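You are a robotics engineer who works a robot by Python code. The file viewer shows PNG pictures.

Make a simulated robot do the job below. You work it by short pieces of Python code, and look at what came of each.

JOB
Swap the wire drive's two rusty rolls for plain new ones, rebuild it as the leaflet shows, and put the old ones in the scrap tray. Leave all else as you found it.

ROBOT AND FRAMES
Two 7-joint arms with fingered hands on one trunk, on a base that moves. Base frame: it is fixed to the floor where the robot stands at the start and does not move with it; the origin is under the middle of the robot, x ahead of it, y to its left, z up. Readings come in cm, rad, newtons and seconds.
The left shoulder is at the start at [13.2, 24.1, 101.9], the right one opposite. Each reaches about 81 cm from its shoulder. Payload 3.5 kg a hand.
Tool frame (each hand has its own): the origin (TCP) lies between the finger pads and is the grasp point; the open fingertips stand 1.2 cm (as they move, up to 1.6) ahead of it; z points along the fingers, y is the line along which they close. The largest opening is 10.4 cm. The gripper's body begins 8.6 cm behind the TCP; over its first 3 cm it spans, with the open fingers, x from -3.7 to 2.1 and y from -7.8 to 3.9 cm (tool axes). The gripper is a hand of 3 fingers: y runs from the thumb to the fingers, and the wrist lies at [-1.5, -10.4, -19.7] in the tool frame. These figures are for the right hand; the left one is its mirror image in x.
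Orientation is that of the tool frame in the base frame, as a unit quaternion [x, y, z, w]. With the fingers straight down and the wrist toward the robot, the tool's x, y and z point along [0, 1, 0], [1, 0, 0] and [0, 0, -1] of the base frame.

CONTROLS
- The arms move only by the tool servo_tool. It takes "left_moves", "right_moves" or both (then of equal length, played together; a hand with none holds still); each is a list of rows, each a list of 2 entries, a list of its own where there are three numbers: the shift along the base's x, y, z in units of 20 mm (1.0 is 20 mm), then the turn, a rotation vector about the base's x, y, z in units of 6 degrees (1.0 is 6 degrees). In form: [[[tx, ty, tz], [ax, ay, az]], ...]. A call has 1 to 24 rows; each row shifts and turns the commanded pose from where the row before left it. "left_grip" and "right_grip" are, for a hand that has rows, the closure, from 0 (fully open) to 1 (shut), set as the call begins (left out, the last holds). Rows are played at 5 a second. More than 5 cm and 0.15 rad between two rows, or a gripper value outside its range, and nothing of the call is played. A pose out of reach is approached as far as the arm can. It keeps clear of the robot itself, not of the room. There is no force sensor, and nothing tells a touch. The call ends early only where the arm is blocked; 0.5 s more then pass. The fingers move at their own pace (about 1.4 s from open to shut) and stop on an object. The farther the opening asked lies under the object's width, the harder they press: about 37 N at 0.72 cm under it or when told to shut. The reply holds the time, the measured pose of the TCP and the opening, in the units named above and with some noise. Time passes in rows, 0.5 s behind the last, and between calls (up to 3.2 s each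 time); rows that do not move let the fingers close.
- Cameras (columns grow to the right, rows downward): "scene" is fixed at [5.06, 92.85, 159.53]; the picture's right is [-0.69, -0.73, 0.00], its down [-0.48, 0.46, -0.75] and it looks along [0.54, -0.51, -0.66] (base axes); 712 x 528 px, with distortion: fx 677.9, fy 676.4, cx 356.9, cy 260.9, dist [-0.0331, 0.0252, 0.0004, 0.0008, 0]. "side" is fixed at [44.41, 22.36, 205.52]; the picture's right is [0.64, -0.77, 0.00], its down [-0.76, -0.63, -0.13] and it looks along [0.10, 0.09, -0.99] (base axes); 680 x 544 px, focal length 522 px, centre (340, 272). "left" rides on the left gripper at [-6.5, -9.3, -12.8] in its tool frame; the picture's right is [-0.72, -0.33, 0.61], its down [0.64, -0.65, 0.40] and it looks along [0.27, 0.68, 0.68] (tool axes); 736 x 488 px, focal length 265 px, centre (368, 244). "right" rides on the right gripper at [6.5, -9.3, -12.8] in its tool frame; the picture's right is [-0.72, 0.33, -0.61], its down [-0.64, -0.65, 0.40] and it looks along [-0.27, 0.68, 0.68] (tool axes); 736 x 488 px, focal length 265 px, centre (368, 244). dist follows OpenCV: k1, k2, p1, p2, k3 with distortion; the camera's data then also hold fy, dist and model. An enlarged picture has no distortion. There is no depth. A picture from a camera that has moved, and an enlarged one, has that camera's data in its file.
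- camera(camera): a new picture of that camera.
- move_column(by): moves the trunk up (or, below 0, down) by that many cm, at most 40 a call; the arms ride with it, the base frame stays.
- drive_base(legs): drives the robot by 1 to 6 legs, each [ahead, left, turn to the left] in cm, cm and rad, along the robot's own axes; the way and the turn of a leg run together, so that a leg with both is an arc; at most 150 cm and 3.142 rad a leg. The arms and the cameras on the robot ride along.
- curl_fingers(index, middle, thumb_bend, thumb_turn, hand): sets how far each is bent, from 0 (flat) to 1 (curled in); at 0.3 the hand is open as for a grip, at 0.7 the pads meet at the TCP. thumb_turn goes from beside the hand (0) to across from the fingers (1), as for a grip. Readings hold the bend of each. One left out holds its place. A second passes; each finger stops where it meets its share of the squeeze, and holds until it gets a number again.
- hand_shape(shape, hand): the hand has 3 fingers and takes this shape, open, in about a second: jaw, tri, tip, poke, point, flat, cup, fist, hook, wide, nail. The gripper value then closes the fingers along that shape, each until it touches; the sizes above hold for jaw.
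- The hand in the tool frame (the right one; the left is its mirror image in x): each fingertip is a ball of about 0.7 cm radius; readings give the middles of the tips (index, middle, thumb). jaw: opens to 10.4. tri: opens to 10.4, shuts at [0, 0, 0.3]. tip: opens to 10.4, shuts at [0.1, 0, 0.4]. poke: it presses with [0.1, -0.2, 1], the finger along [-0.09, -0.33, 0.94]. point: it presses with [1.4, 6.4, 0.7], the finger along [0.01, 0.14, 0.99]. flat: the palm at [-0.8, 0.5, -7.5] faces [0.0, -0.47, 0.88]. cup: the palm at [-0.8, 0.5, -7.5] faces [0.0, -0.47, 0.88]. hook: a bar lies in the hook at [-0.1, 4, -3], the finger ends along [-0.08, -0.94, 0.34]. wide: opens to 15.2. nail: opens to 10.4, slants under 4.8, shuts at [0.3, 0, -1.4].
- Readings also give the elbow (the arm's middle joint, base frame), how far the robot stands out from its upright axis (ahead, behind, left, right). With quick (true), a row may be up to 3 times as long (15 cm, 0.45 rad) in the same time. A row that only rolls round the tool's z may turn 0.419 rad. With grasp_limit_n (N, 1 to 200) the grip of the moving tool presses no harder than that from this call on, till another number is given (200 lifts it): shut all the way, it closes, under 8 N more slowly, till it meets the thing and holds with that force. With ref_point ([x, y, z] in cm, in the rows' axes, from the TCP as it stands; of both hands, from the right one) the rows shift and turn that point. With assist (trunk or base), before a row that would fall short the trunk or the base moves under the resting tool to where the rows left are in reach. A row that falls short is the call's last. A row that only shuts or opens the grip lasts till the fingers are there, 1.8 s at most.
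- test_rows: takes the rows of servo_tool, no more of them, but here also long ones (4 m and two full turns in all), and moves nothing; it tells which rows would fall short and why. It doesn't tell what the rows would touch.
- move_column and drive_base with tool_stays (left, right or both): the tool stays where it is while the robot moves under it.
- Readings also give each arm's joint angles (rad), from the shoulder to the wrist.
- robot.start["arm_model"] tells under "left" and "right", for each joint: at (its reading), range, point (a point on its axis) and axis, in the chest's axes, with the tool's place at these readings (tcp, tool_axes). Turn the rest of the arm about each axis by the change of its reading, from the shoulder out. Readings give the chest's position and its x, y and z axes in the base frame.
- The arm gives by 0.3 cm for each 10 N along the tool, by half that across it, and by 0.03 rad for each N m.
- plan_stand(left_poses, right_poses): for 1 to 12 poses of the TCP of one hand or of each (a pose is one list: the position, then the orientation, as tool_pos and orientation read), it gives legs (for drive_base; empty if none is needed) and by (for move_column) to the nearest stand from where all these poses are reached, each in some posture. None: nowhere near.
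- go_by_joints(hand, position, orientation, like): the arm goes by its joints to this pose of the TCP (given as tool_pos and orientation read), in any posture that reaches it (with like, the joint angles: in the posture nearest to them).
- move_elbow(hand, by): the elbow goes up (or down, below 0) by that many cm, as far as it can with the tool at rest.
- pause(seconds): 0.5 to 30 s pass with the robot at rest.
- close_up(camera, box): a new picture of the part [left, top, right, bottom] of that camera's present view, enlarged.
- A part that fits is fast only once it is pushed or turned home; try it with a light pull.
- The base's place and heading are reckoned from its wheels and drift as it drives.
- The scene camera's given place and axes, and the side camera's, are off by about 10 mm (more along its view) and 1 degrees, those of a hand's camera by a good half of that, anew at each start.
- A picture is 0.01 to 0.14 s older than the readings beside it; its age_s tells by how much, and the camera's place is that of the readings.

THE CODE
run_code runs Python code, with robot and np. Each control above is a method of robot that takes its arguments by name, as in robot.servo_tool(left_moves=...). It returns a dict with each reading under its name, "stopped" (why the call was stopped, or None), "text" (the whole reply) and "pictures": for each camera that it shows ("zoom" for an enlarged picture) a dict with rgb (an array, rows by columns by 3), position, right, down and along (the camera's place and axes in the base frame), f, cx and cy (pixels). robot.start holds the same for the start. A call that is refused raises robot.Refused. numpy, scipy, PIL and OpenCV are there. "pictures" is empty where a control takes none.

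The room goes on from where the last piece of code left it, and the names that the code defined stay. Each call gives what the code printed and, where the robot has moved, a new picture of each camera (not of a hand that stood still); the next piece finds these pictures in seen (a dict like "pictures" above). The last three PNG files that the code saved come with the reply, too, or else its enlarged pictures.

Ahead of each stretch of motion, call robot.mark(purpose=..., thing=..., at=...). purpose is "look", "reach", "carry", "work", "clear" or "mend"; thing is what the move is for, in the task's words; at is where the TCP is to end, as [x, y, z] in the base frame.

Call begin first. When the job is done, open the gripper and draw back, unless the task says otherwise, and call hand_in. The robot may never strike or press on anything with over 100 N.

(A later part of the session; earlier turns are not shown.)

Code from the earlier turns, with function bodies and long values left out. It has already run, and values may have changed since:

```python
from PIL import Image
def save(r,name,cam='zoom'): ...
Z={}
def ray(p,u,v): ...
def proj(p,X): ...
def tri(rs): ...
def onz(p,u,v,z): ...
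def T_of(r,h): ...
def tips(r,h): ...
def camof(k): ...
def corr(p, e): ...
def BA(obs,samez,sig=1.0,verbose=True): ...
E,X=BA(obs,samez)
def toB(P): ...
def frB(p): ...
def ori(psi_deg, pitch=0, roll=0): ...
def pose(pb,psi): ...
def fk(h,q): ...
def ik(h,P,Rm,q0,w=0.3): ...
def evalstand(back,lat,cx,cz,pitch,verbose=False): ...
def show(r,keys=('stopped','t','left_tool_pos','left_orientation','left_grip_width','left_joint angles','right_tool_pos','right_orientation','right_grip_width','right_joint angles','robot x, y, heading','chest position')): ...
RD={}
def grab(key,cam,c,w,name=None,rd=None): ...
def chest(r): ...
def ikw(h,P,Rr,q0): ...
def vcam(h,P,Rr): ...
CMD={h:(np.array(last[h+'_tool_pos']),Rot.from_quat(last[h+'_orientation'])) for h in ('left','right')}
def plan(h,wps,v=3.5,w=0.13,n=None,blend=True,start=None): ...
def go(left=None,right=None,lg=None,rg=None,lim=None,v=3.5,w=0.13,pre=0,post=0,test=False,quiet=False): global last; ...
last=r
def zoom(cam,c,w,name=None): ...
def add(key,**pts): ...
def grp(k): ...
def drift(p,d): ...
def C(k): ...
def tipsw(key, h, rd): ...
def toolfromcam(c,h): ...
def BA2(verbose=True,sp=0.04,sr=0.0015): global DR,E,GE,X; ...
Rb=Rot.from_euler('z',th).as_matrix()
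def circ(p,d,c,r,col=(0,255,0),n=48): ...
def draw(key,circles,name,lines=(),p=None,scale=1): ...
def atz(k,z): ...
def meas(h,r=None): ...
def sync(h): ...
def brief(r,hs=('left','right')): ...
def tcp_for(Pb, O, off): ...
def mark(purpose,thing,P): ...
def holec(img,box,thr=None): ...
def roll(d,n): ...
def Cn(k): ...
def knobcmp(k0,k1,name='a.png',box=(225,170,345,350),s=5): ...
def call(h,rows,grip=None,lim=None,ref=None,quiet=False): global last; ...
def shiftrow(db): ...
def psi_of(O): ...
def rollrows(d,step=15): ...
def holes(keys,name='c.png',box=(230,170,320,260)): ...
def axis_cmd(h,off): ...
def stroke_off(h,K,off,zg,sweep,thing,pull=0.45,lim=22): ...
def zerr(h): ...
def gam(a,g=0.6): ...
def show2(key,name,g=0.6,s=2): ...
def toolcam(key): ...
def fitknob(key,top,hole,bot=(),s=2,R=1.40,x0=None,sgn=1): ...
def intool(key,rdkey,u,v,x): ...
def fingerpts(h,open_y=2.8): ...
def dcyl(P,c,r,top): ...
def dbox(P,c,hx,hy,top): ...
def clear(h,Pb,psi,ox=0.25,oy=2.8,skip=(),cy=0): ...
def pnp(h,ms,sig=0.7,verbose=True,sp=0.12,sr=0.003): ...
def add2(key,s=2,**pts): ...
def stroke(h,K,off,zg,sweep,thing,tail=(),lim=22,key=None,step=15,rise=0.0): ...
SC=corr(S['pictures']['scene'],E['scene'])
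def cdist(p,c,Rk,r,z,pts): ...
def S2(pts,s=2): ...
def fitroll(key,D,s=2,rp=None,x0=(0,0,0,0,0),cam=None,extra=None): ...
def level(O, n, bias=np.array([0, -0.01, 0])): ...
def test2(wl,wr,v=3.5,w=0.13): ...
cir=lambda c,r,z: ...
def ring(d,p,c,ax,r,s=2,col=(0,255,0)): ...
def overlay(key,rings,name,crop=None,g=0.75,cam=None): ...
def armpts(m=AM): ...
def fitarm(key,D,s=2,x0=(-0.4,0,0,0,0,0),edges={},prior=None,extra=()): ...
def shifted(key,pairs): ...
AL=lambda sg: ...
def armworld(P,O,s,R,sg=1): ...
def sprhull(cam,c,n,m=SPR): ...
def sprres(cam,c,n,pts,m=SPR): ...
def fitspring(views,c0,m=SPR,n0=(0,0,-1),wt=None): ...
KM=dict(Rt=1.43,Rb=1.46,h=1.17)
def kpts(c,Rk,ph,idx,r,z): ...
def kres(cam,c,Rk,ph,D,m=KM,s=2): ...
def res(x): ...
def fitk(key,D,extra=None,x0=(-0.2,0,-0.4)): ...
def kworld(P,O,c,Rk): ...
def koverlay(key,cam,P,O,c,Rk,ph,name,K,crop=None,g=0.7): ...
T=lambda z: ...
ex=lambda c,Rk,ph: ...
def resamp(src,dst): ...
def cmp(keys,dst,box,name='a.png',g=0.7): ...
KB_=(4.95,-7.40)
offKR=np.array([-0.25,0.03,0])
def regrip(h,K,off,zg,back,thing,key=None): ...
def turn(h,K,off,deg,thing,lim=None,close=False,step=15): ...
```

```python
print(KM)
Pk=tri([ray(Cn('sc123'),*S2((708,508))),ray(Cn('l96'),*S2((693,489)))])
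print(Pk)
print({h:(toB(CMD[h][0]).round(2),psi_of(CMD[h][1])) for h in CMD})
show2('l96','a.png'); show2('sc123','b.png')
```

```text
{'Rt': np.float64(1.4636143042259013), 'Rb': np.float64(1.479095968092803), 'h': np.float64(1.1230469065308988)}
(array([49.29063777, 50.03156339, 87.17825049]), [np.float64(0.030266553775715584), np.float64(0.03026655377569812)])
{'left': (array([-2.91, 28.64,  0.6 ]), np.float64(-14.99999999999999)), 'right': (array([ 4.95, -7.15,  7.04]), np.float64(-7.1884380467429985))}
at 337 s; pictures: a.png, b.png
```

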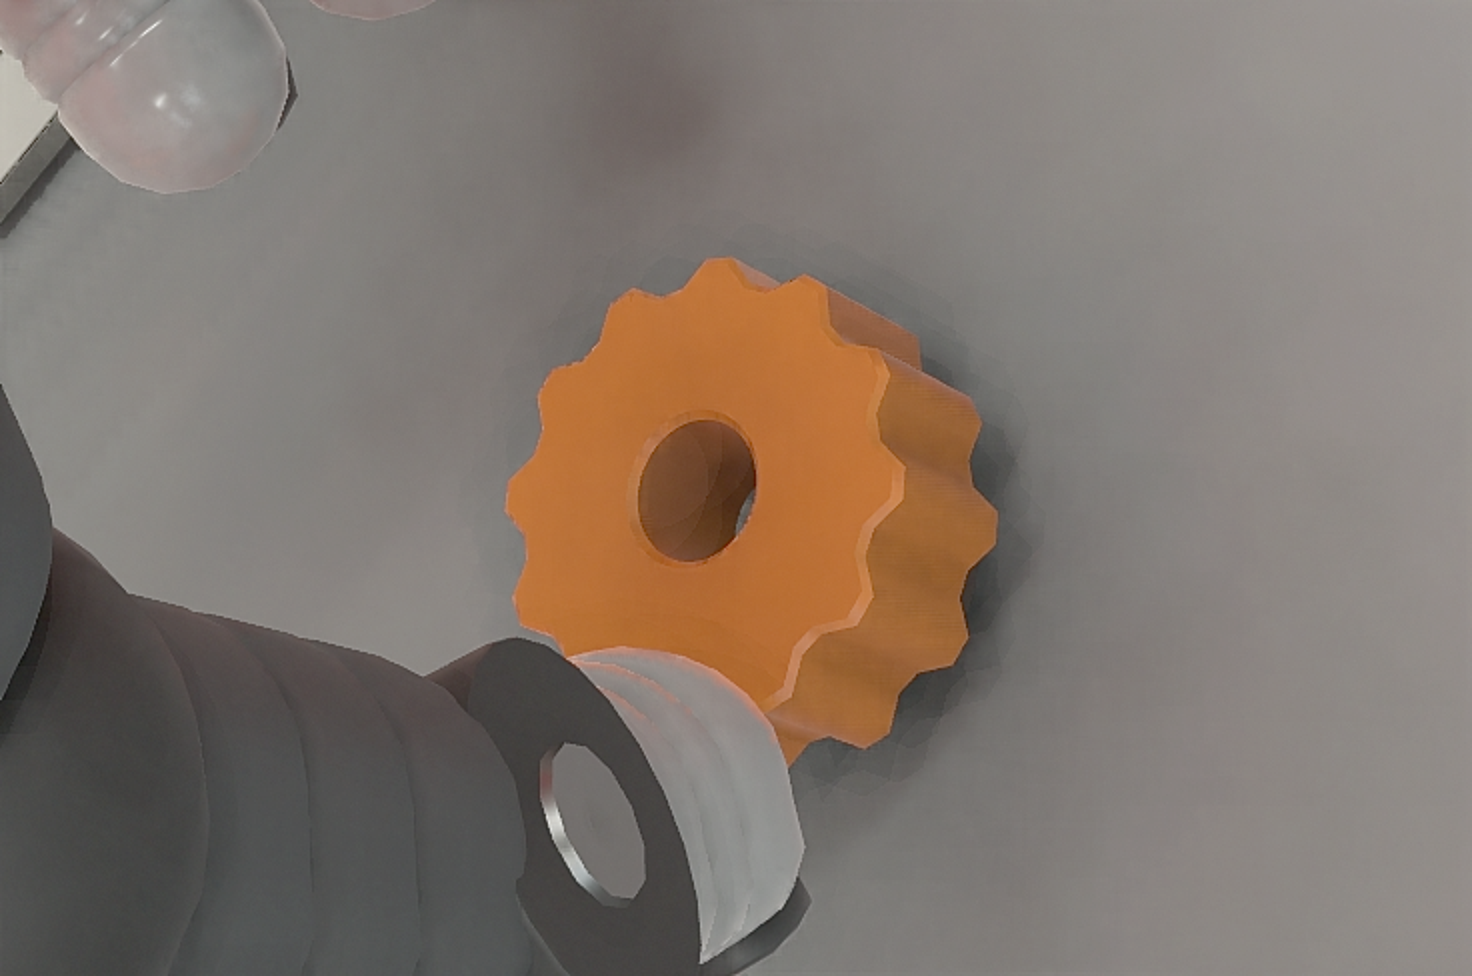

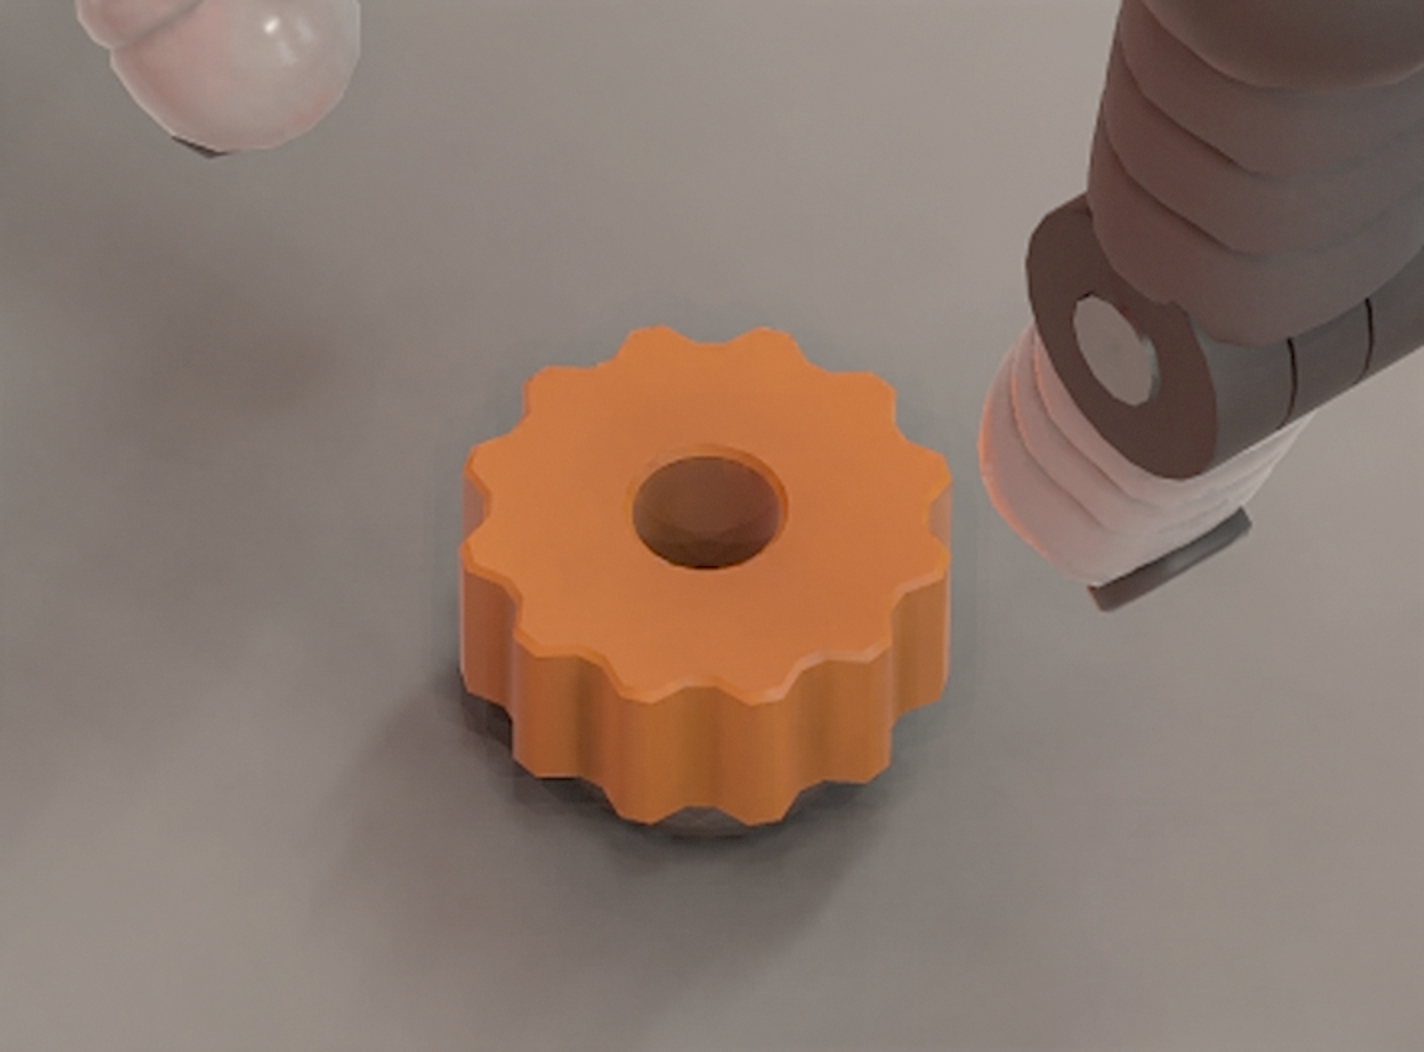

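```python
Pk=Pk[0]; print(toB(Pk).round(2))
P,O=meas('left'); print(toB(P).round(2), (np.degrees((O*CMD['left'][1].inv()).as_rotvec())@Rb).round(2))
print('tool',O.inv().apply(Pk-P).round(2))
print(toB(onz(Cn('l96'),*S2((693,489)),frB([0,0,-2.39])[2])).round(2), toB(onz(Cn('sc123'),*S2((708,508)),frB([0,0,-2.39])[2])).round(2))
Og=ori(-15); Pg=tcp_for([toB(Pk)[0],toB(Pk)[1],-2.39],Og,[0.22,0,-0.4]); print(toB(Pg).round(2))
print(last['text'])
for c in ['scene','side']:
    Image.fromarray(robot.camera(camera=c)['pictures'][c]['rgb']).save(c+'.png')
```

```text
[-2.89 28.97 -2.33]
[-2.91 28.75  0.61] [-0.04 -0.2  -0.03]
tool [ 0.22 -0.04  2.94]
[-2.88 28.99 -2.39] [-2.83 28.9  -2.39]
[-2.95 28.75 -2.79]
t: 337.2
left_tool_pos: [49.21, 49.86, 90.01]
left_orientation: [0.692, 0.722, 0.001, 0.002]
left_grip_width: 4.46
left_shape: jaw
left_bend: [0.53, 0.53, 0.52, 1.0]
left_fingertips: [[-0.53, 2.9, 0.38], [1.08, 2.96, 0.44], [-0.01, -3.02, 0.27]]
left_joint angles: [1.497, 1.363, -1.813, 2.03, 0.892, -0.66, 0.73]
left_elbow: [13.93, 58.39, 120.26]
right_tool_pos: [67.59, 18.05, 96.21]
right_orientation: [0.638, 0.77, 0.006, 0.001]
right_grip_width: 1.74
right_shape: jaw
right_bend: [0.65, 0.63, 0.62, 1.0]
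right_fingertips: [[0.8, 1.28, 0.41], [-1.1, 1.58, 0.49], [-0.32, -1.91, 0.16]]
right_joint angles: [1.681, 0.239, -1.787, 1.653, 0.883, -1.375, 1.679]
right_elbow: [58.59, -12.75, 121.71]
right joints allow a turn about the tool's z of: [1.571, -2.443]
trunk travel left (down, up): [-32.3, 43.1]
robot x, y, heading: [15.93, 3.75, 0.303]
stands out: [59.2, 24.0, 59.7, 34.5]
chest position: [19.57, 4.79, 122.7]
chest axes: [[0.948, 0.2982, -0.1115], [-0.3001, 0.9539, -0.0002], [0.1063, 0.0336, 0.9938]]
at 337 s; pictures: scene.png, side.png
```

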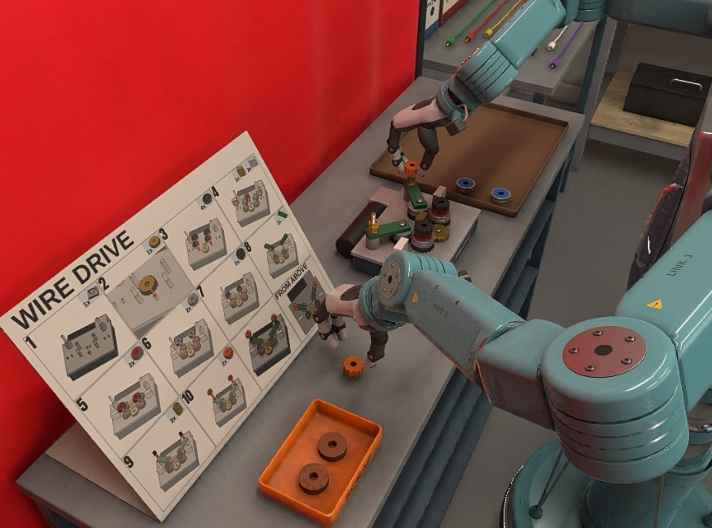

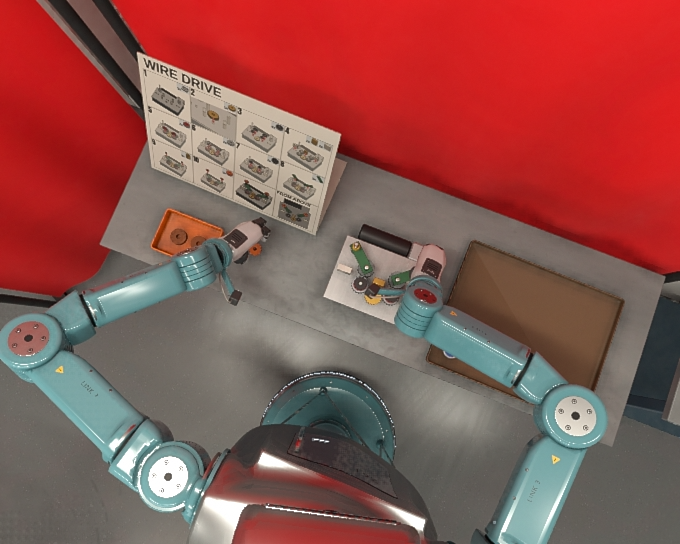

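```python
Pr,Or=CMD['right']
wr=[(Pr+[0,0,3.2],Or,2.0),(frB([1,-28,11]),ori(30),4.0)]
go(right=wr,pre=2,test=True)
Pl,Ol=CMD['left']
wl=[(Pl+[0,0,-3.35],Ol,1.5),(Pl+[0,0,1.5],Ol,2.5),(frB([-1,20,10]),ori(30),3.5),(tcp_for([4.92,7.38,10.0],ori(105),[0.22,0,0]),ori(105),3.5)]
go(left=wl,test=True,w=0.14)
```

```text
right 9 every row is in reach
right fingertips at the last pose, as now bent (base frame): [[70.4, -1.6, 100.0], [72.0, -2.6, 100.0], [69.0, -4.7, 100.2]]
left 20 every row is in reach
left fingertips at the last pose, as now bent (base frame): [[62.2, 34.6, 99.1], [60.8, 33.7, 99.1], [64.9, 29.3, 99.2]]
at 337 s; pictures: scene, side
```

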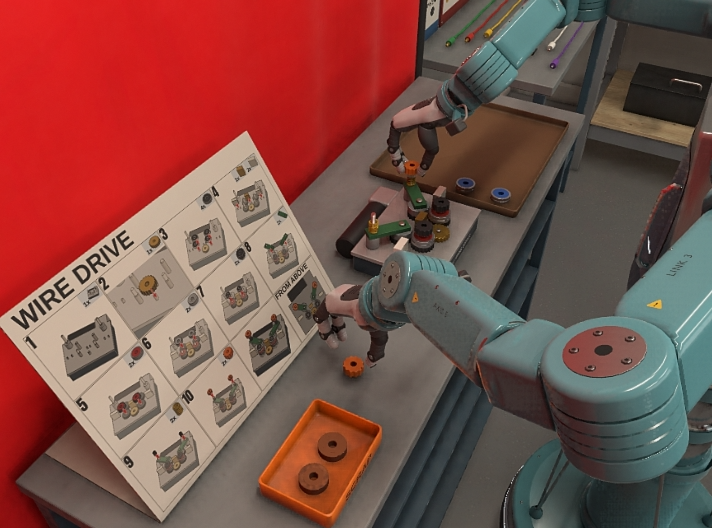

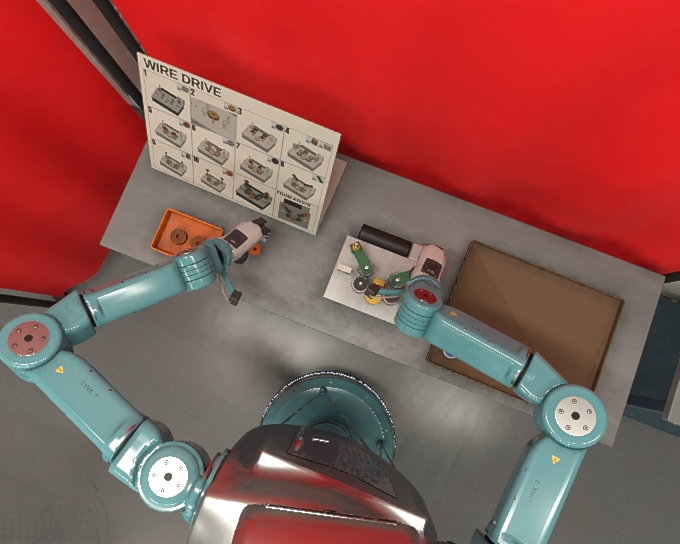

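```python
mark('clear','right orange knob',frB([1,-28,11]))
go(right=wr,rg=0.58,pre=3)
Pl,Ol=CMD['left']
mark('reach','left orange knob',Pl+[0,0,-3.35])
go(left=[(Pl+[0,0,-3.35],Ol,1.2)])
grab('l97','left',(368,297),123); show2('l97','a.png')
P,O=meas('left'); print(toB(P).round(2), O.inv().apply(Pk-P).round(2))
```

```text
right t 340.7 B [  0.97 -27.77  10.74] err [-0.03  0.23 -0.26] rd [-0.17  0.1   0.03] deg [ 0.42 -0.3  -0.01] w 4.34 tips [[0.55, 2.86, 0.42], [-1.08, 2.9, 0.38], [-0.02, -2.97, 0.37]] q [ 1.83  1.08 -1.84  2.01  1.25 -0.82  0.55]
left t 341.6 B [-2.89 28.5  -2.77] err [ 0.02 -0.15 -0.02] rd [-0.03 -0.09 -0.09] deg [-0.08 -0.2  -0.04] w 4.46 tips [[-0.53, 2.9, 0.38], [1.08, 2.96, 0.44], [-0.01, -3.02, 0.27]] q [ 1.4   1.31 -1.83  1.96  0.77 -0.58  0.82]
[-2.89 28.5  -2.77] [ 0.45 -0.12 -0.45]
at 342 s; pictures: scene, right, left, side, a.png
```

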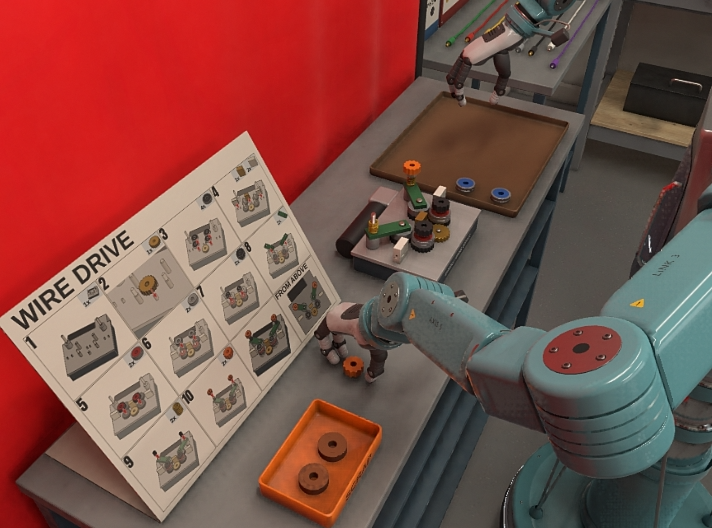

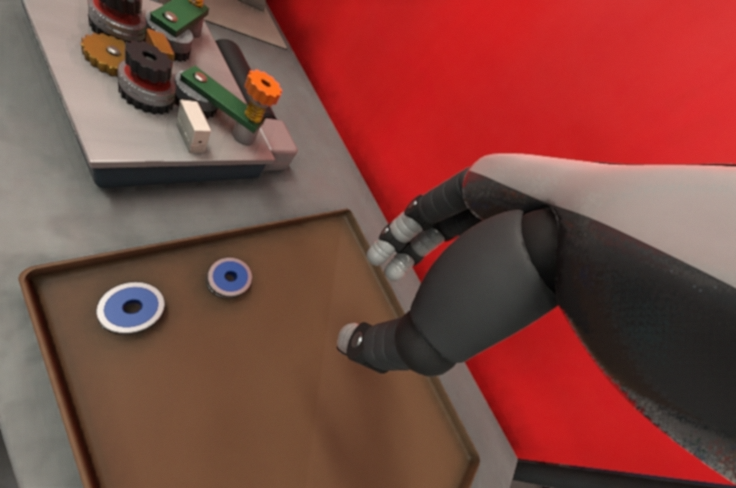

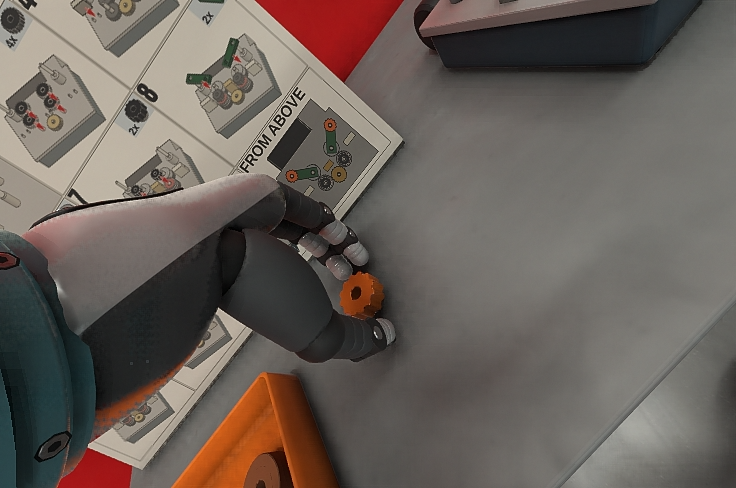

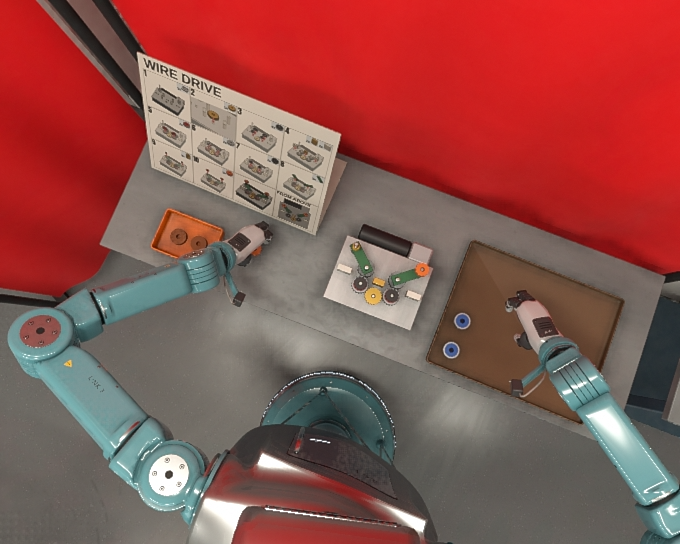

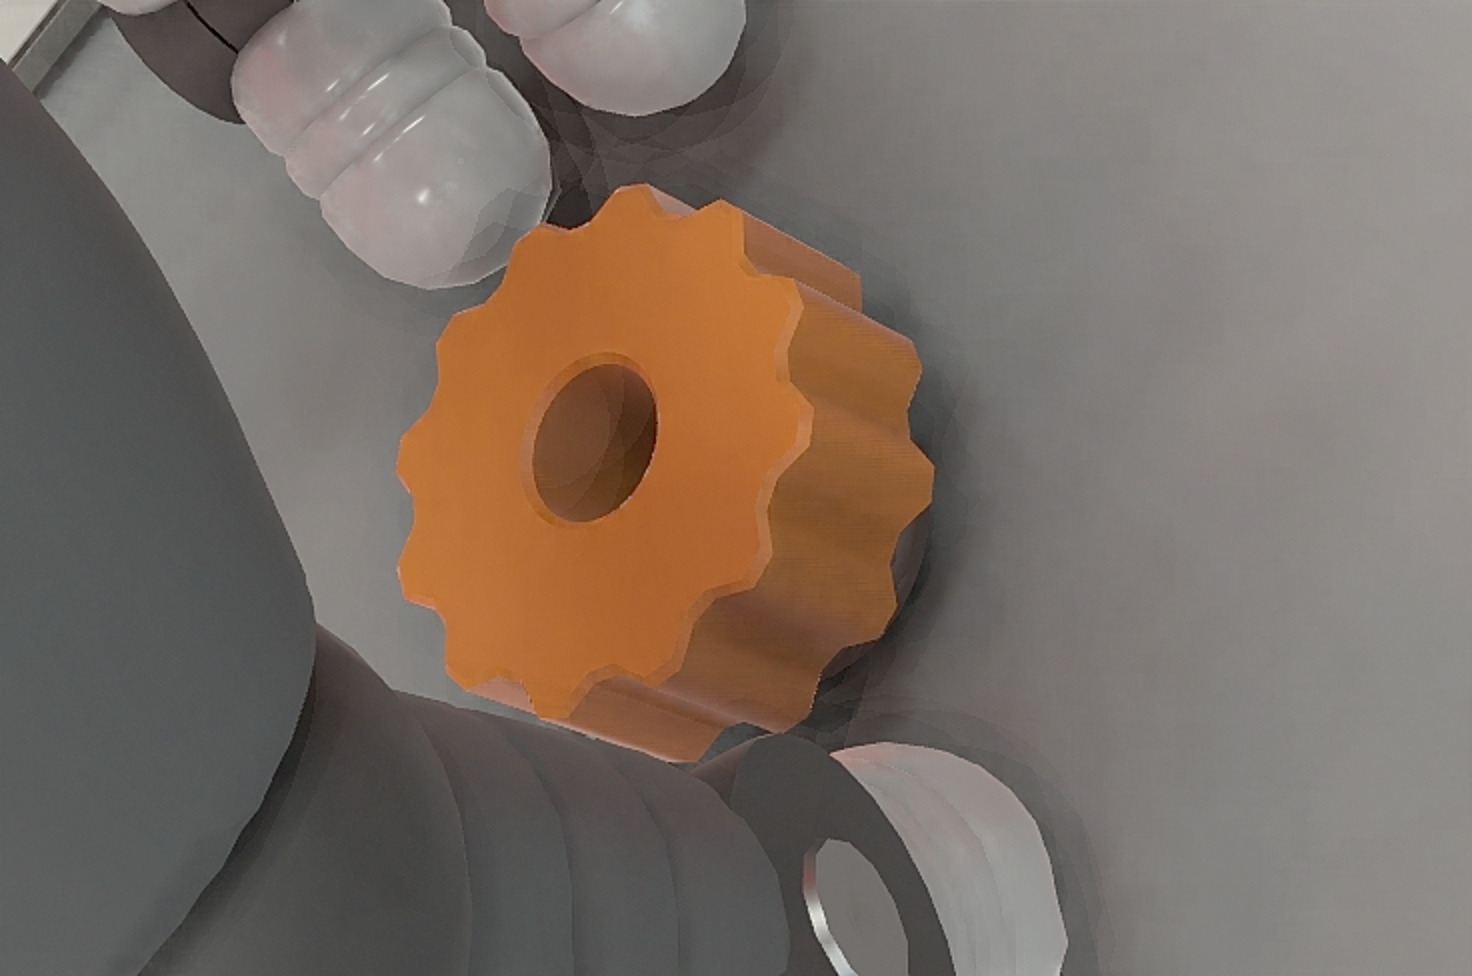

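```python
tc=toolcam('l97')
for z in(-0.3,-0.4,-0.5): print(onz(tc,*S2((591,440)),z).round(2))
D=dict(top=[(0,(637,186)),(1,(731,204)),(2,(798,293)),(3,(806,425)),(4,(761,568)),(5,(668,676)),(6,(554,716)),(7,(456,680)),(8,(402,584)),(9,(400,455)),(10,(446,330)),(11,(533,230))],
       bot=[(2,(917,360)),(3,(933,483)),(4,(890,620)),(5,(798,725))],hole=(591,440))
c,Rk,ph=fitk('l97',D,x0=(0.2,0,-0.4))
```

```text
[ 0.38  0.04 -0.3 ]
[ 0.32 -0.04 -0.4 ]
[ 0.26 -0.12 -0.5 ]
l97 top [ 0.36  0.02 -0.3 ] axis [ 0.003 -0.006  1.   ] phase 123.6 rms 0.99
at 342 s; pictures: none, as the robot has not moved
```

```python
go(left=[],lg=1.0,lim=10,post=1)
grab('l98','left',(368,297),123); show2('l98','a.png')
```

```text
left t 343.1 B [-2.9  28.52 -2.71] err [ 0.01 -0.13  0.04] rd [-0.08 -0.11 -0.04] deg [-0.04 -0.23 -0.03] w 2.15 tips [[-0.57, 1.63, 0.39], [1.09, 1.75, 0.45], [-0.01, -2.23, 0.36]] q [ 1.4   1.31 -1.83  1.96  0.77 -0.59  0.82]
at 343 s; pictures: scene, left, side, a.png
```

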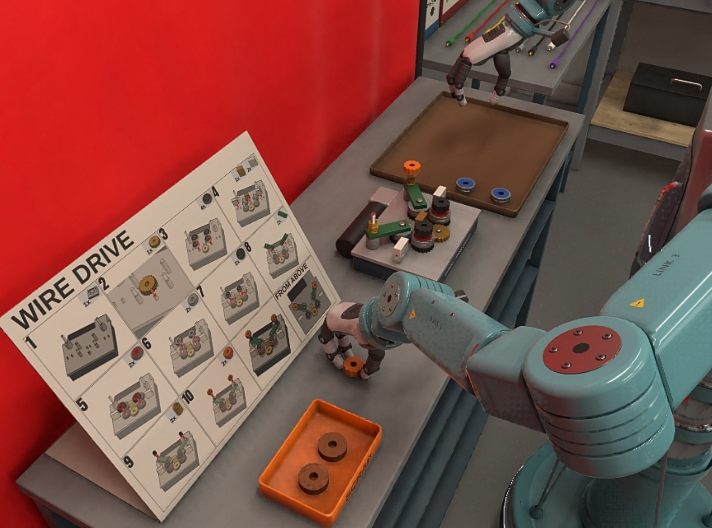

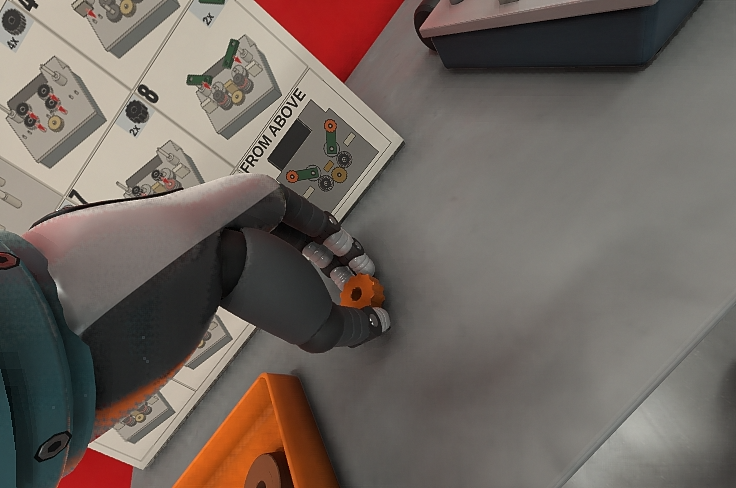

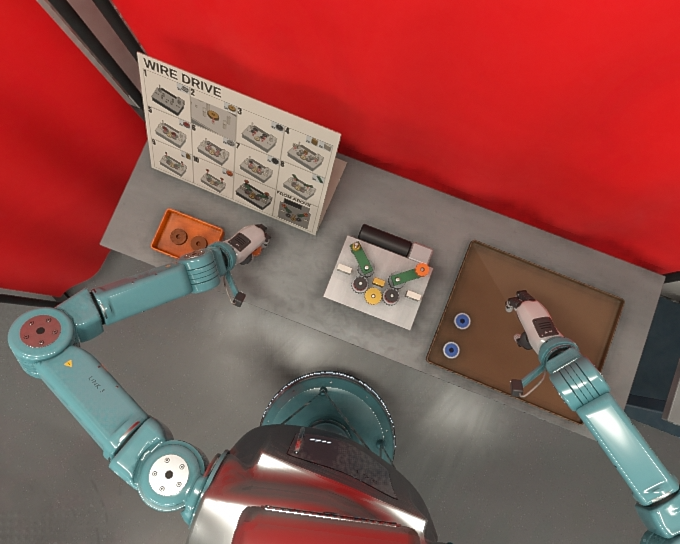

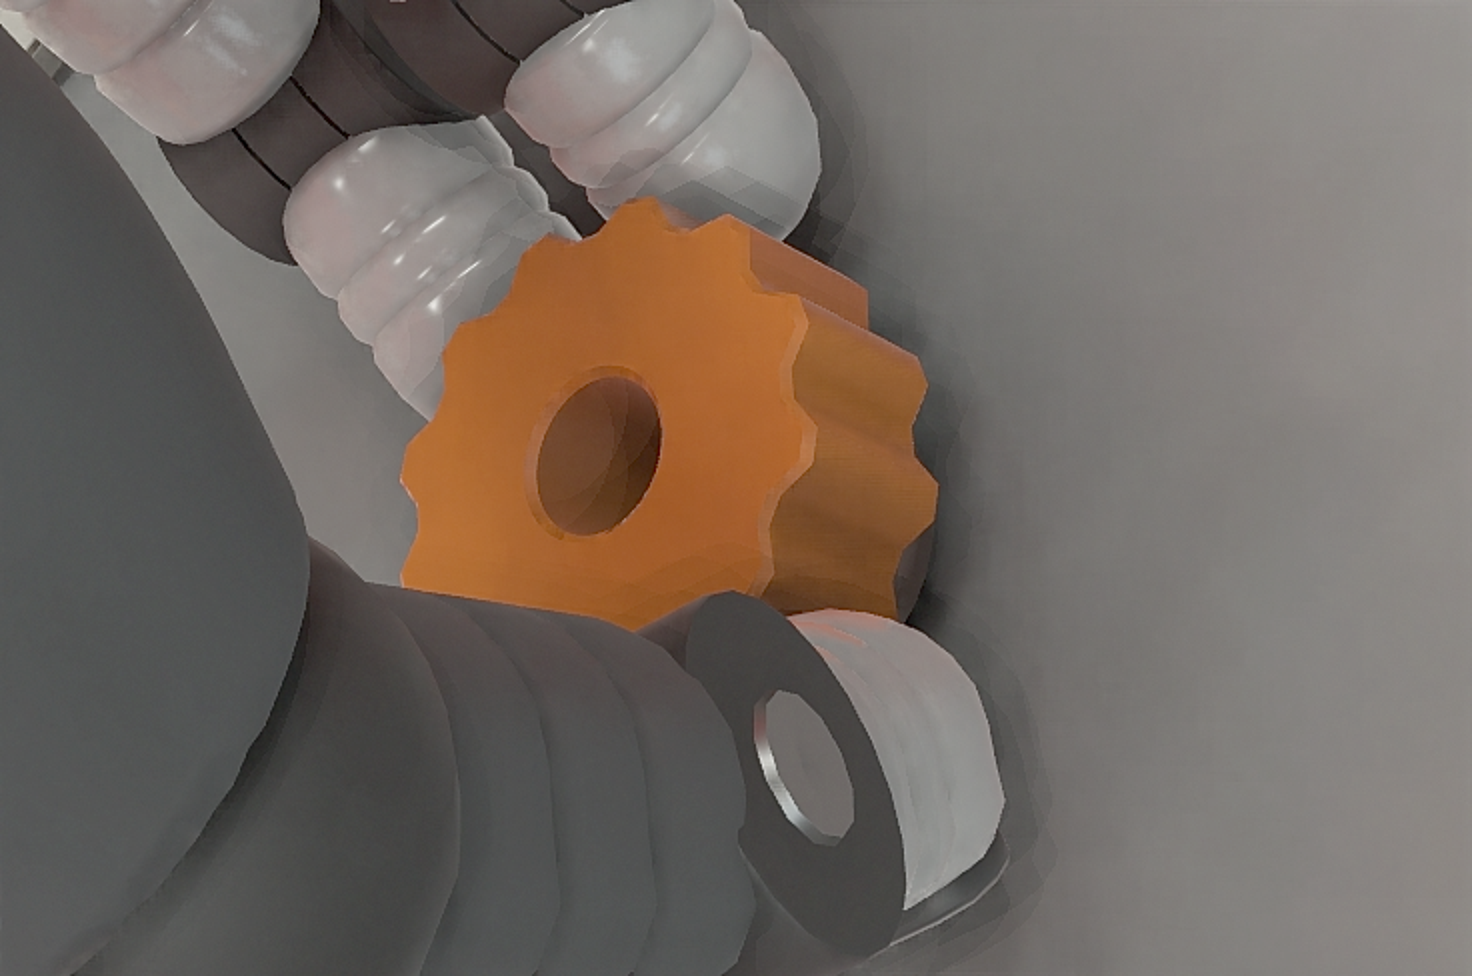

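```python
Pl,Ol=CMD['left']; mo=np.array([0.31,-0.09,1.57])
O1=ori(105)
wl=[(Pl+[0,0,3.0],Ol,1.8),(frB([-2.5,20,9.0]),ori(30),3.5),(tcp_for([4.92,7.38,8.8],O1,mo),O1,3.0),(tcp_for([4.92,7.38,7.4],O1,mo),O1,1.0)]
mark('carry','left orange knob',wl[-1][0])
go(left=wl,w=0.14)
Z['l99']=robot.camera(camera='left')['pictures']['left']; RD['l99']=last
grab('l100','left',(368,297),123); show2('l100','a.png')
q=proj(SC,atz('SA',7.0)); print(q)
grab('sc124','scene',q,60); show2('sc124','b.png')
show2('l99','c.png')
```

```text
left t 347.4 B [5.25 7.61 9.06] err [0.06 0.07 0.09] rd [-0.07 -0.07 -0.09] deg [ 0.23 -0.06  0.07] w 1.89 tips [[-0.59, 1.33, 0.26], [1.21, 1.54, 0.35], [-0.01, -1.9, 0.27]] q [ 1.78  0.02 -1.95  0.97  1.61 -1.92  2.72]
[373.41523212 211.5374099 ]
at 347 s; pictures: scene, left, side, a.png, b.png, c.png
```

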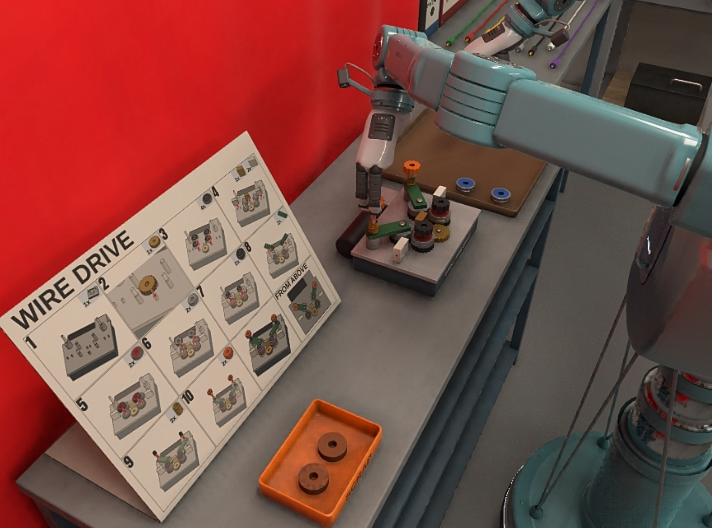

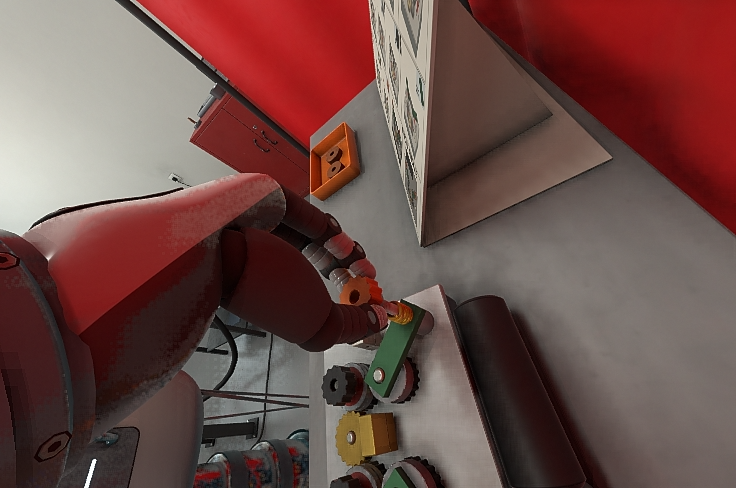

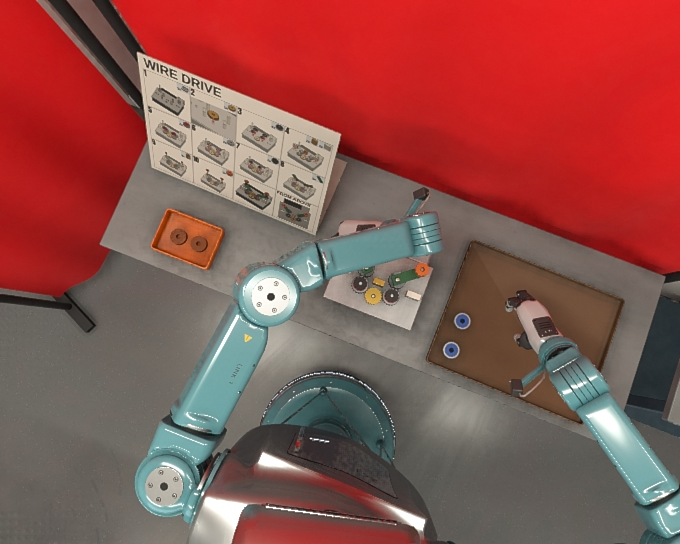

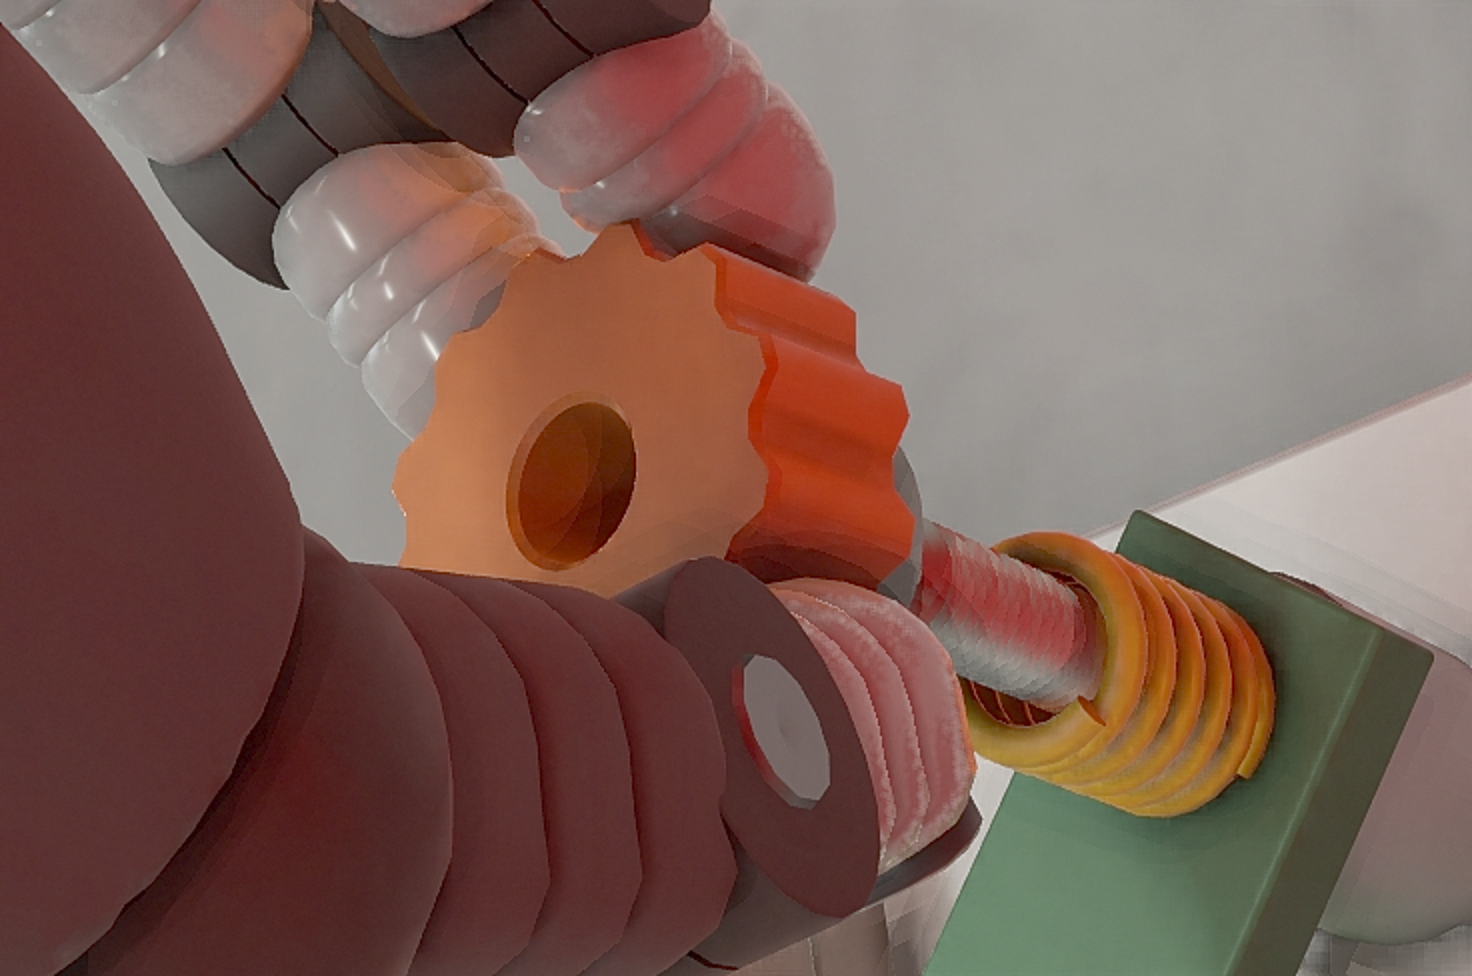

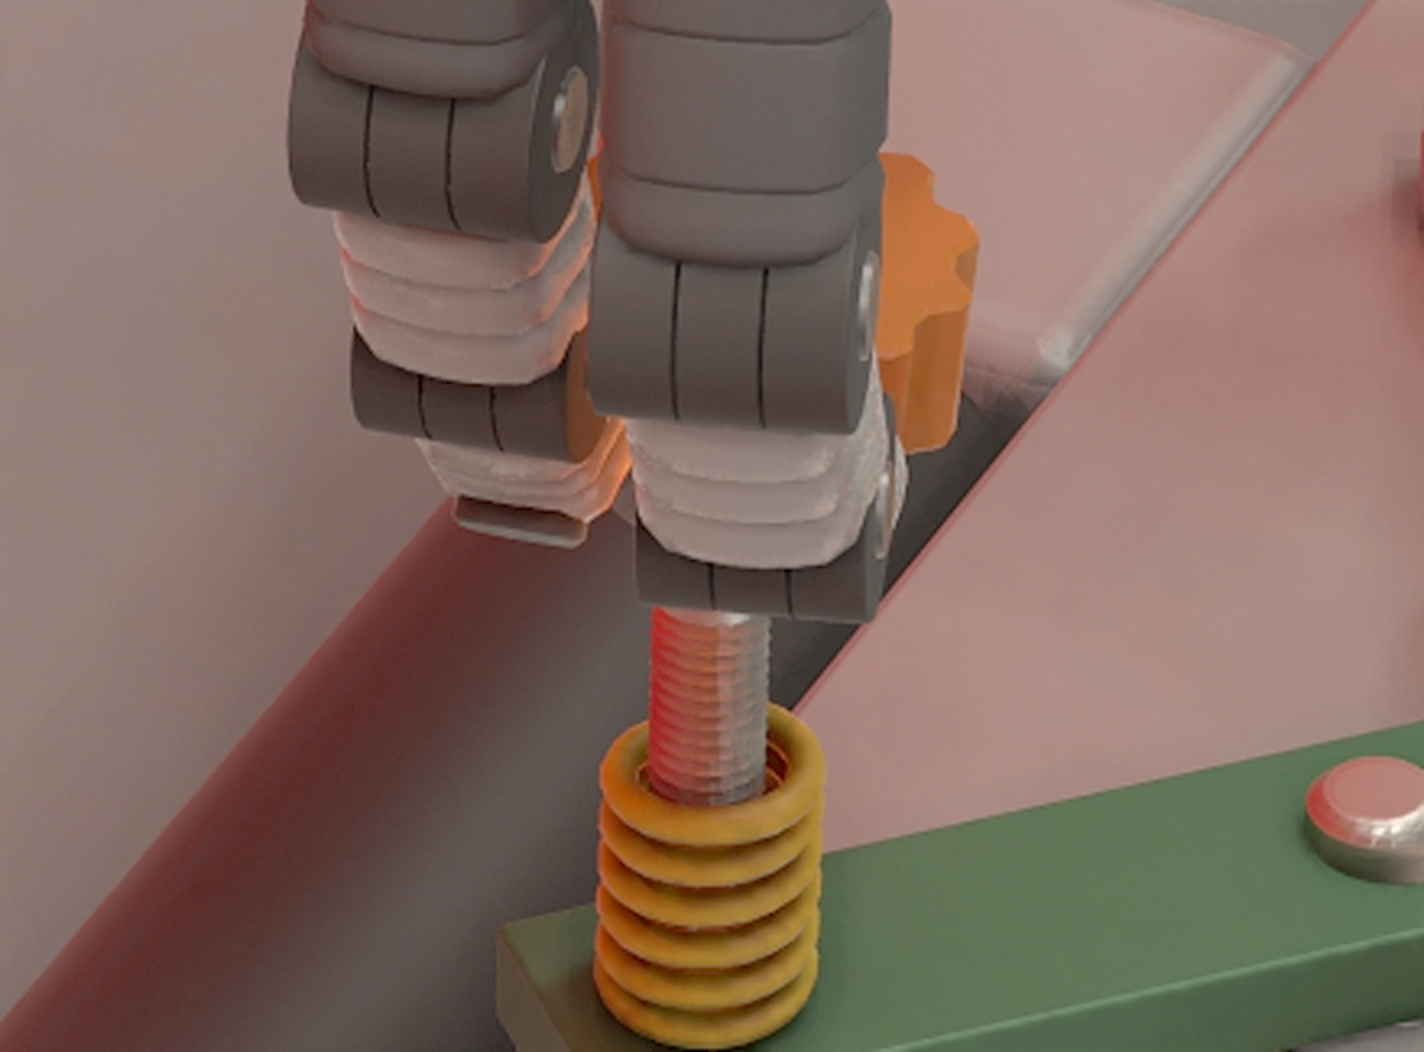

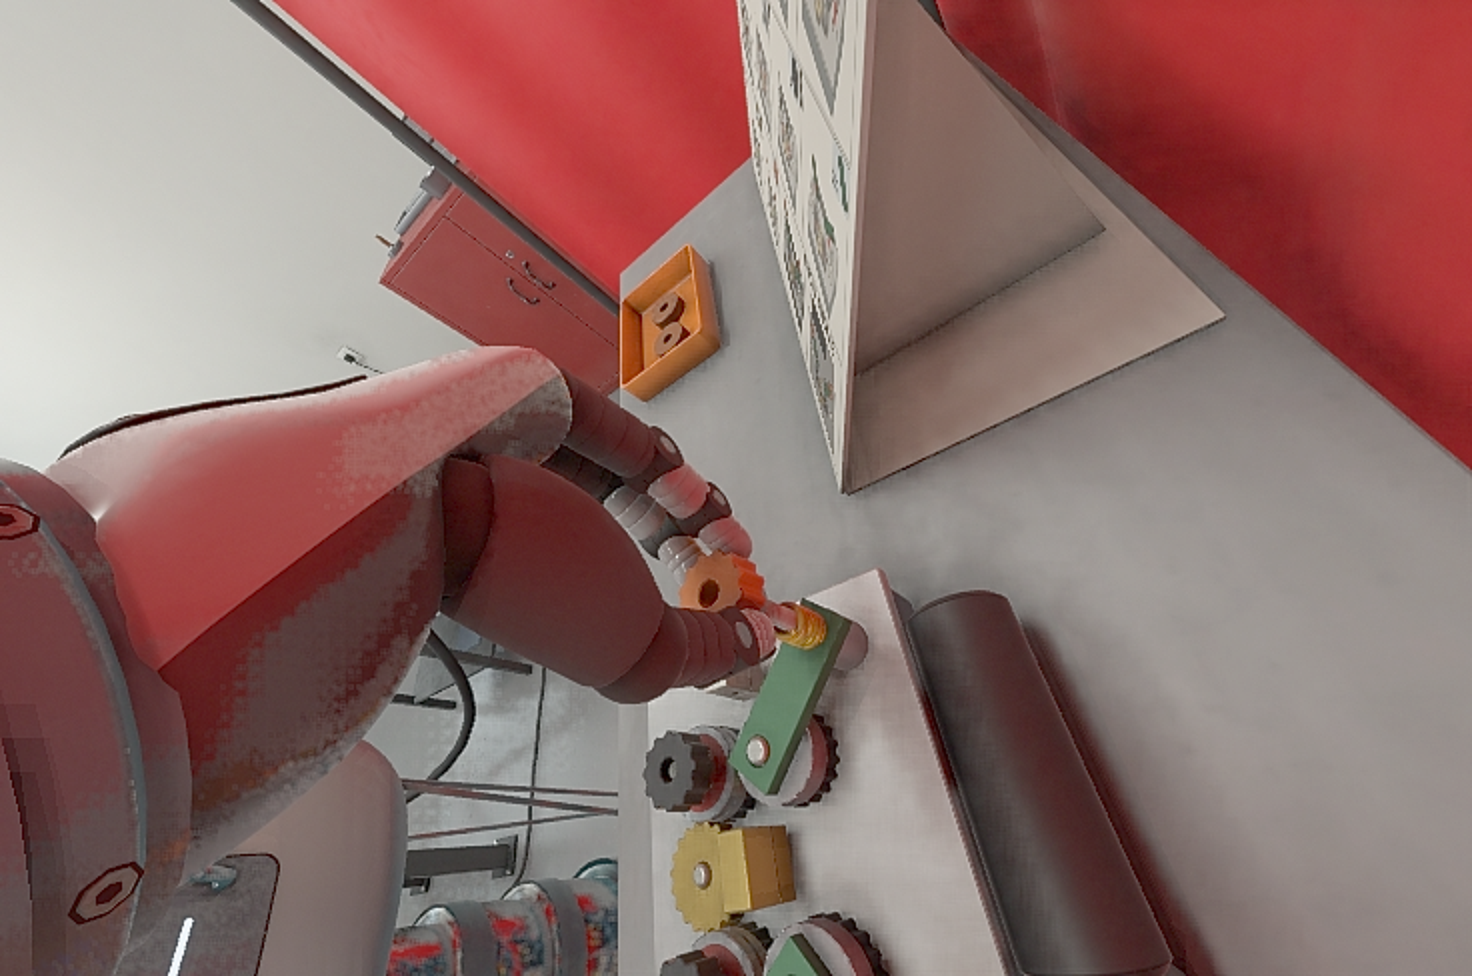

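```python
grab('l101','left',(368,400),170); show2('l101','a.png')
grab('l102','left',(430,310),123); show2('l102','b.png')
im=Image.fromarray(gam(Z['l100']['rgb'],0.7)).crop((180,90,500,320)); im.resize((im.width*4,im.height*4),Image.BICUBIC).save('c.png')
print({k:toB(v).round(2) for k,v in X.items()})
```

```text
{'KA': array([4.9 , 7.39, 7.09]), 'KB': array([ 4.91, -7.37,  7.08]), 'PA': array([1.64, 3.61, 3.38]), 'PB': array([ 1.63, -3.58,  3.39]), 'BA': array([-2.19,  3.62,  4.27]), 'BB': array([-2.18, -3.58,  4.26]), 'G': array([-3.42,  0.02,  1.34]), 'N1': array([  6.47, -39.85,  -2.82]), 'N2': array([ 11.61, -49.48,  -2.82]), 'U1': array([ -0.92, -20.73,  -2.82]), 'U2': array([ -7.91, -20.63,  -2.82]), 'C_fl': array([-7.37e+00,  1.02e+01, -1.00e-02]), 'C_fr': array([ -7.36, -10.22,  -0.  ]), 'C_bl': array([7.370e+00, 1.018e+01, 1.000e-02]), 'C_br': array([  7.36, -10.17,   0.  ]), 'T1': array([-1.61, 37.08, -1.68]), 'T2': array([-10.9 ,  36.87,  -1.68]), 'T3': array([-11.02,  50.46,  -1.67]), 'T4': array([-1.67, 50.55, -1.68]), 'SA': array([4.92, 7.38, 6.63]), 'SB': array([ 4.93, -7.39,  6.63]), 'AB_pin': array([-6.06, -6.92,  0.82]), 'AB_stud': array([ -5.66, -11.9 ,   0.85])}
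at 347 s; pictures: a.png, b.png, c.png
```

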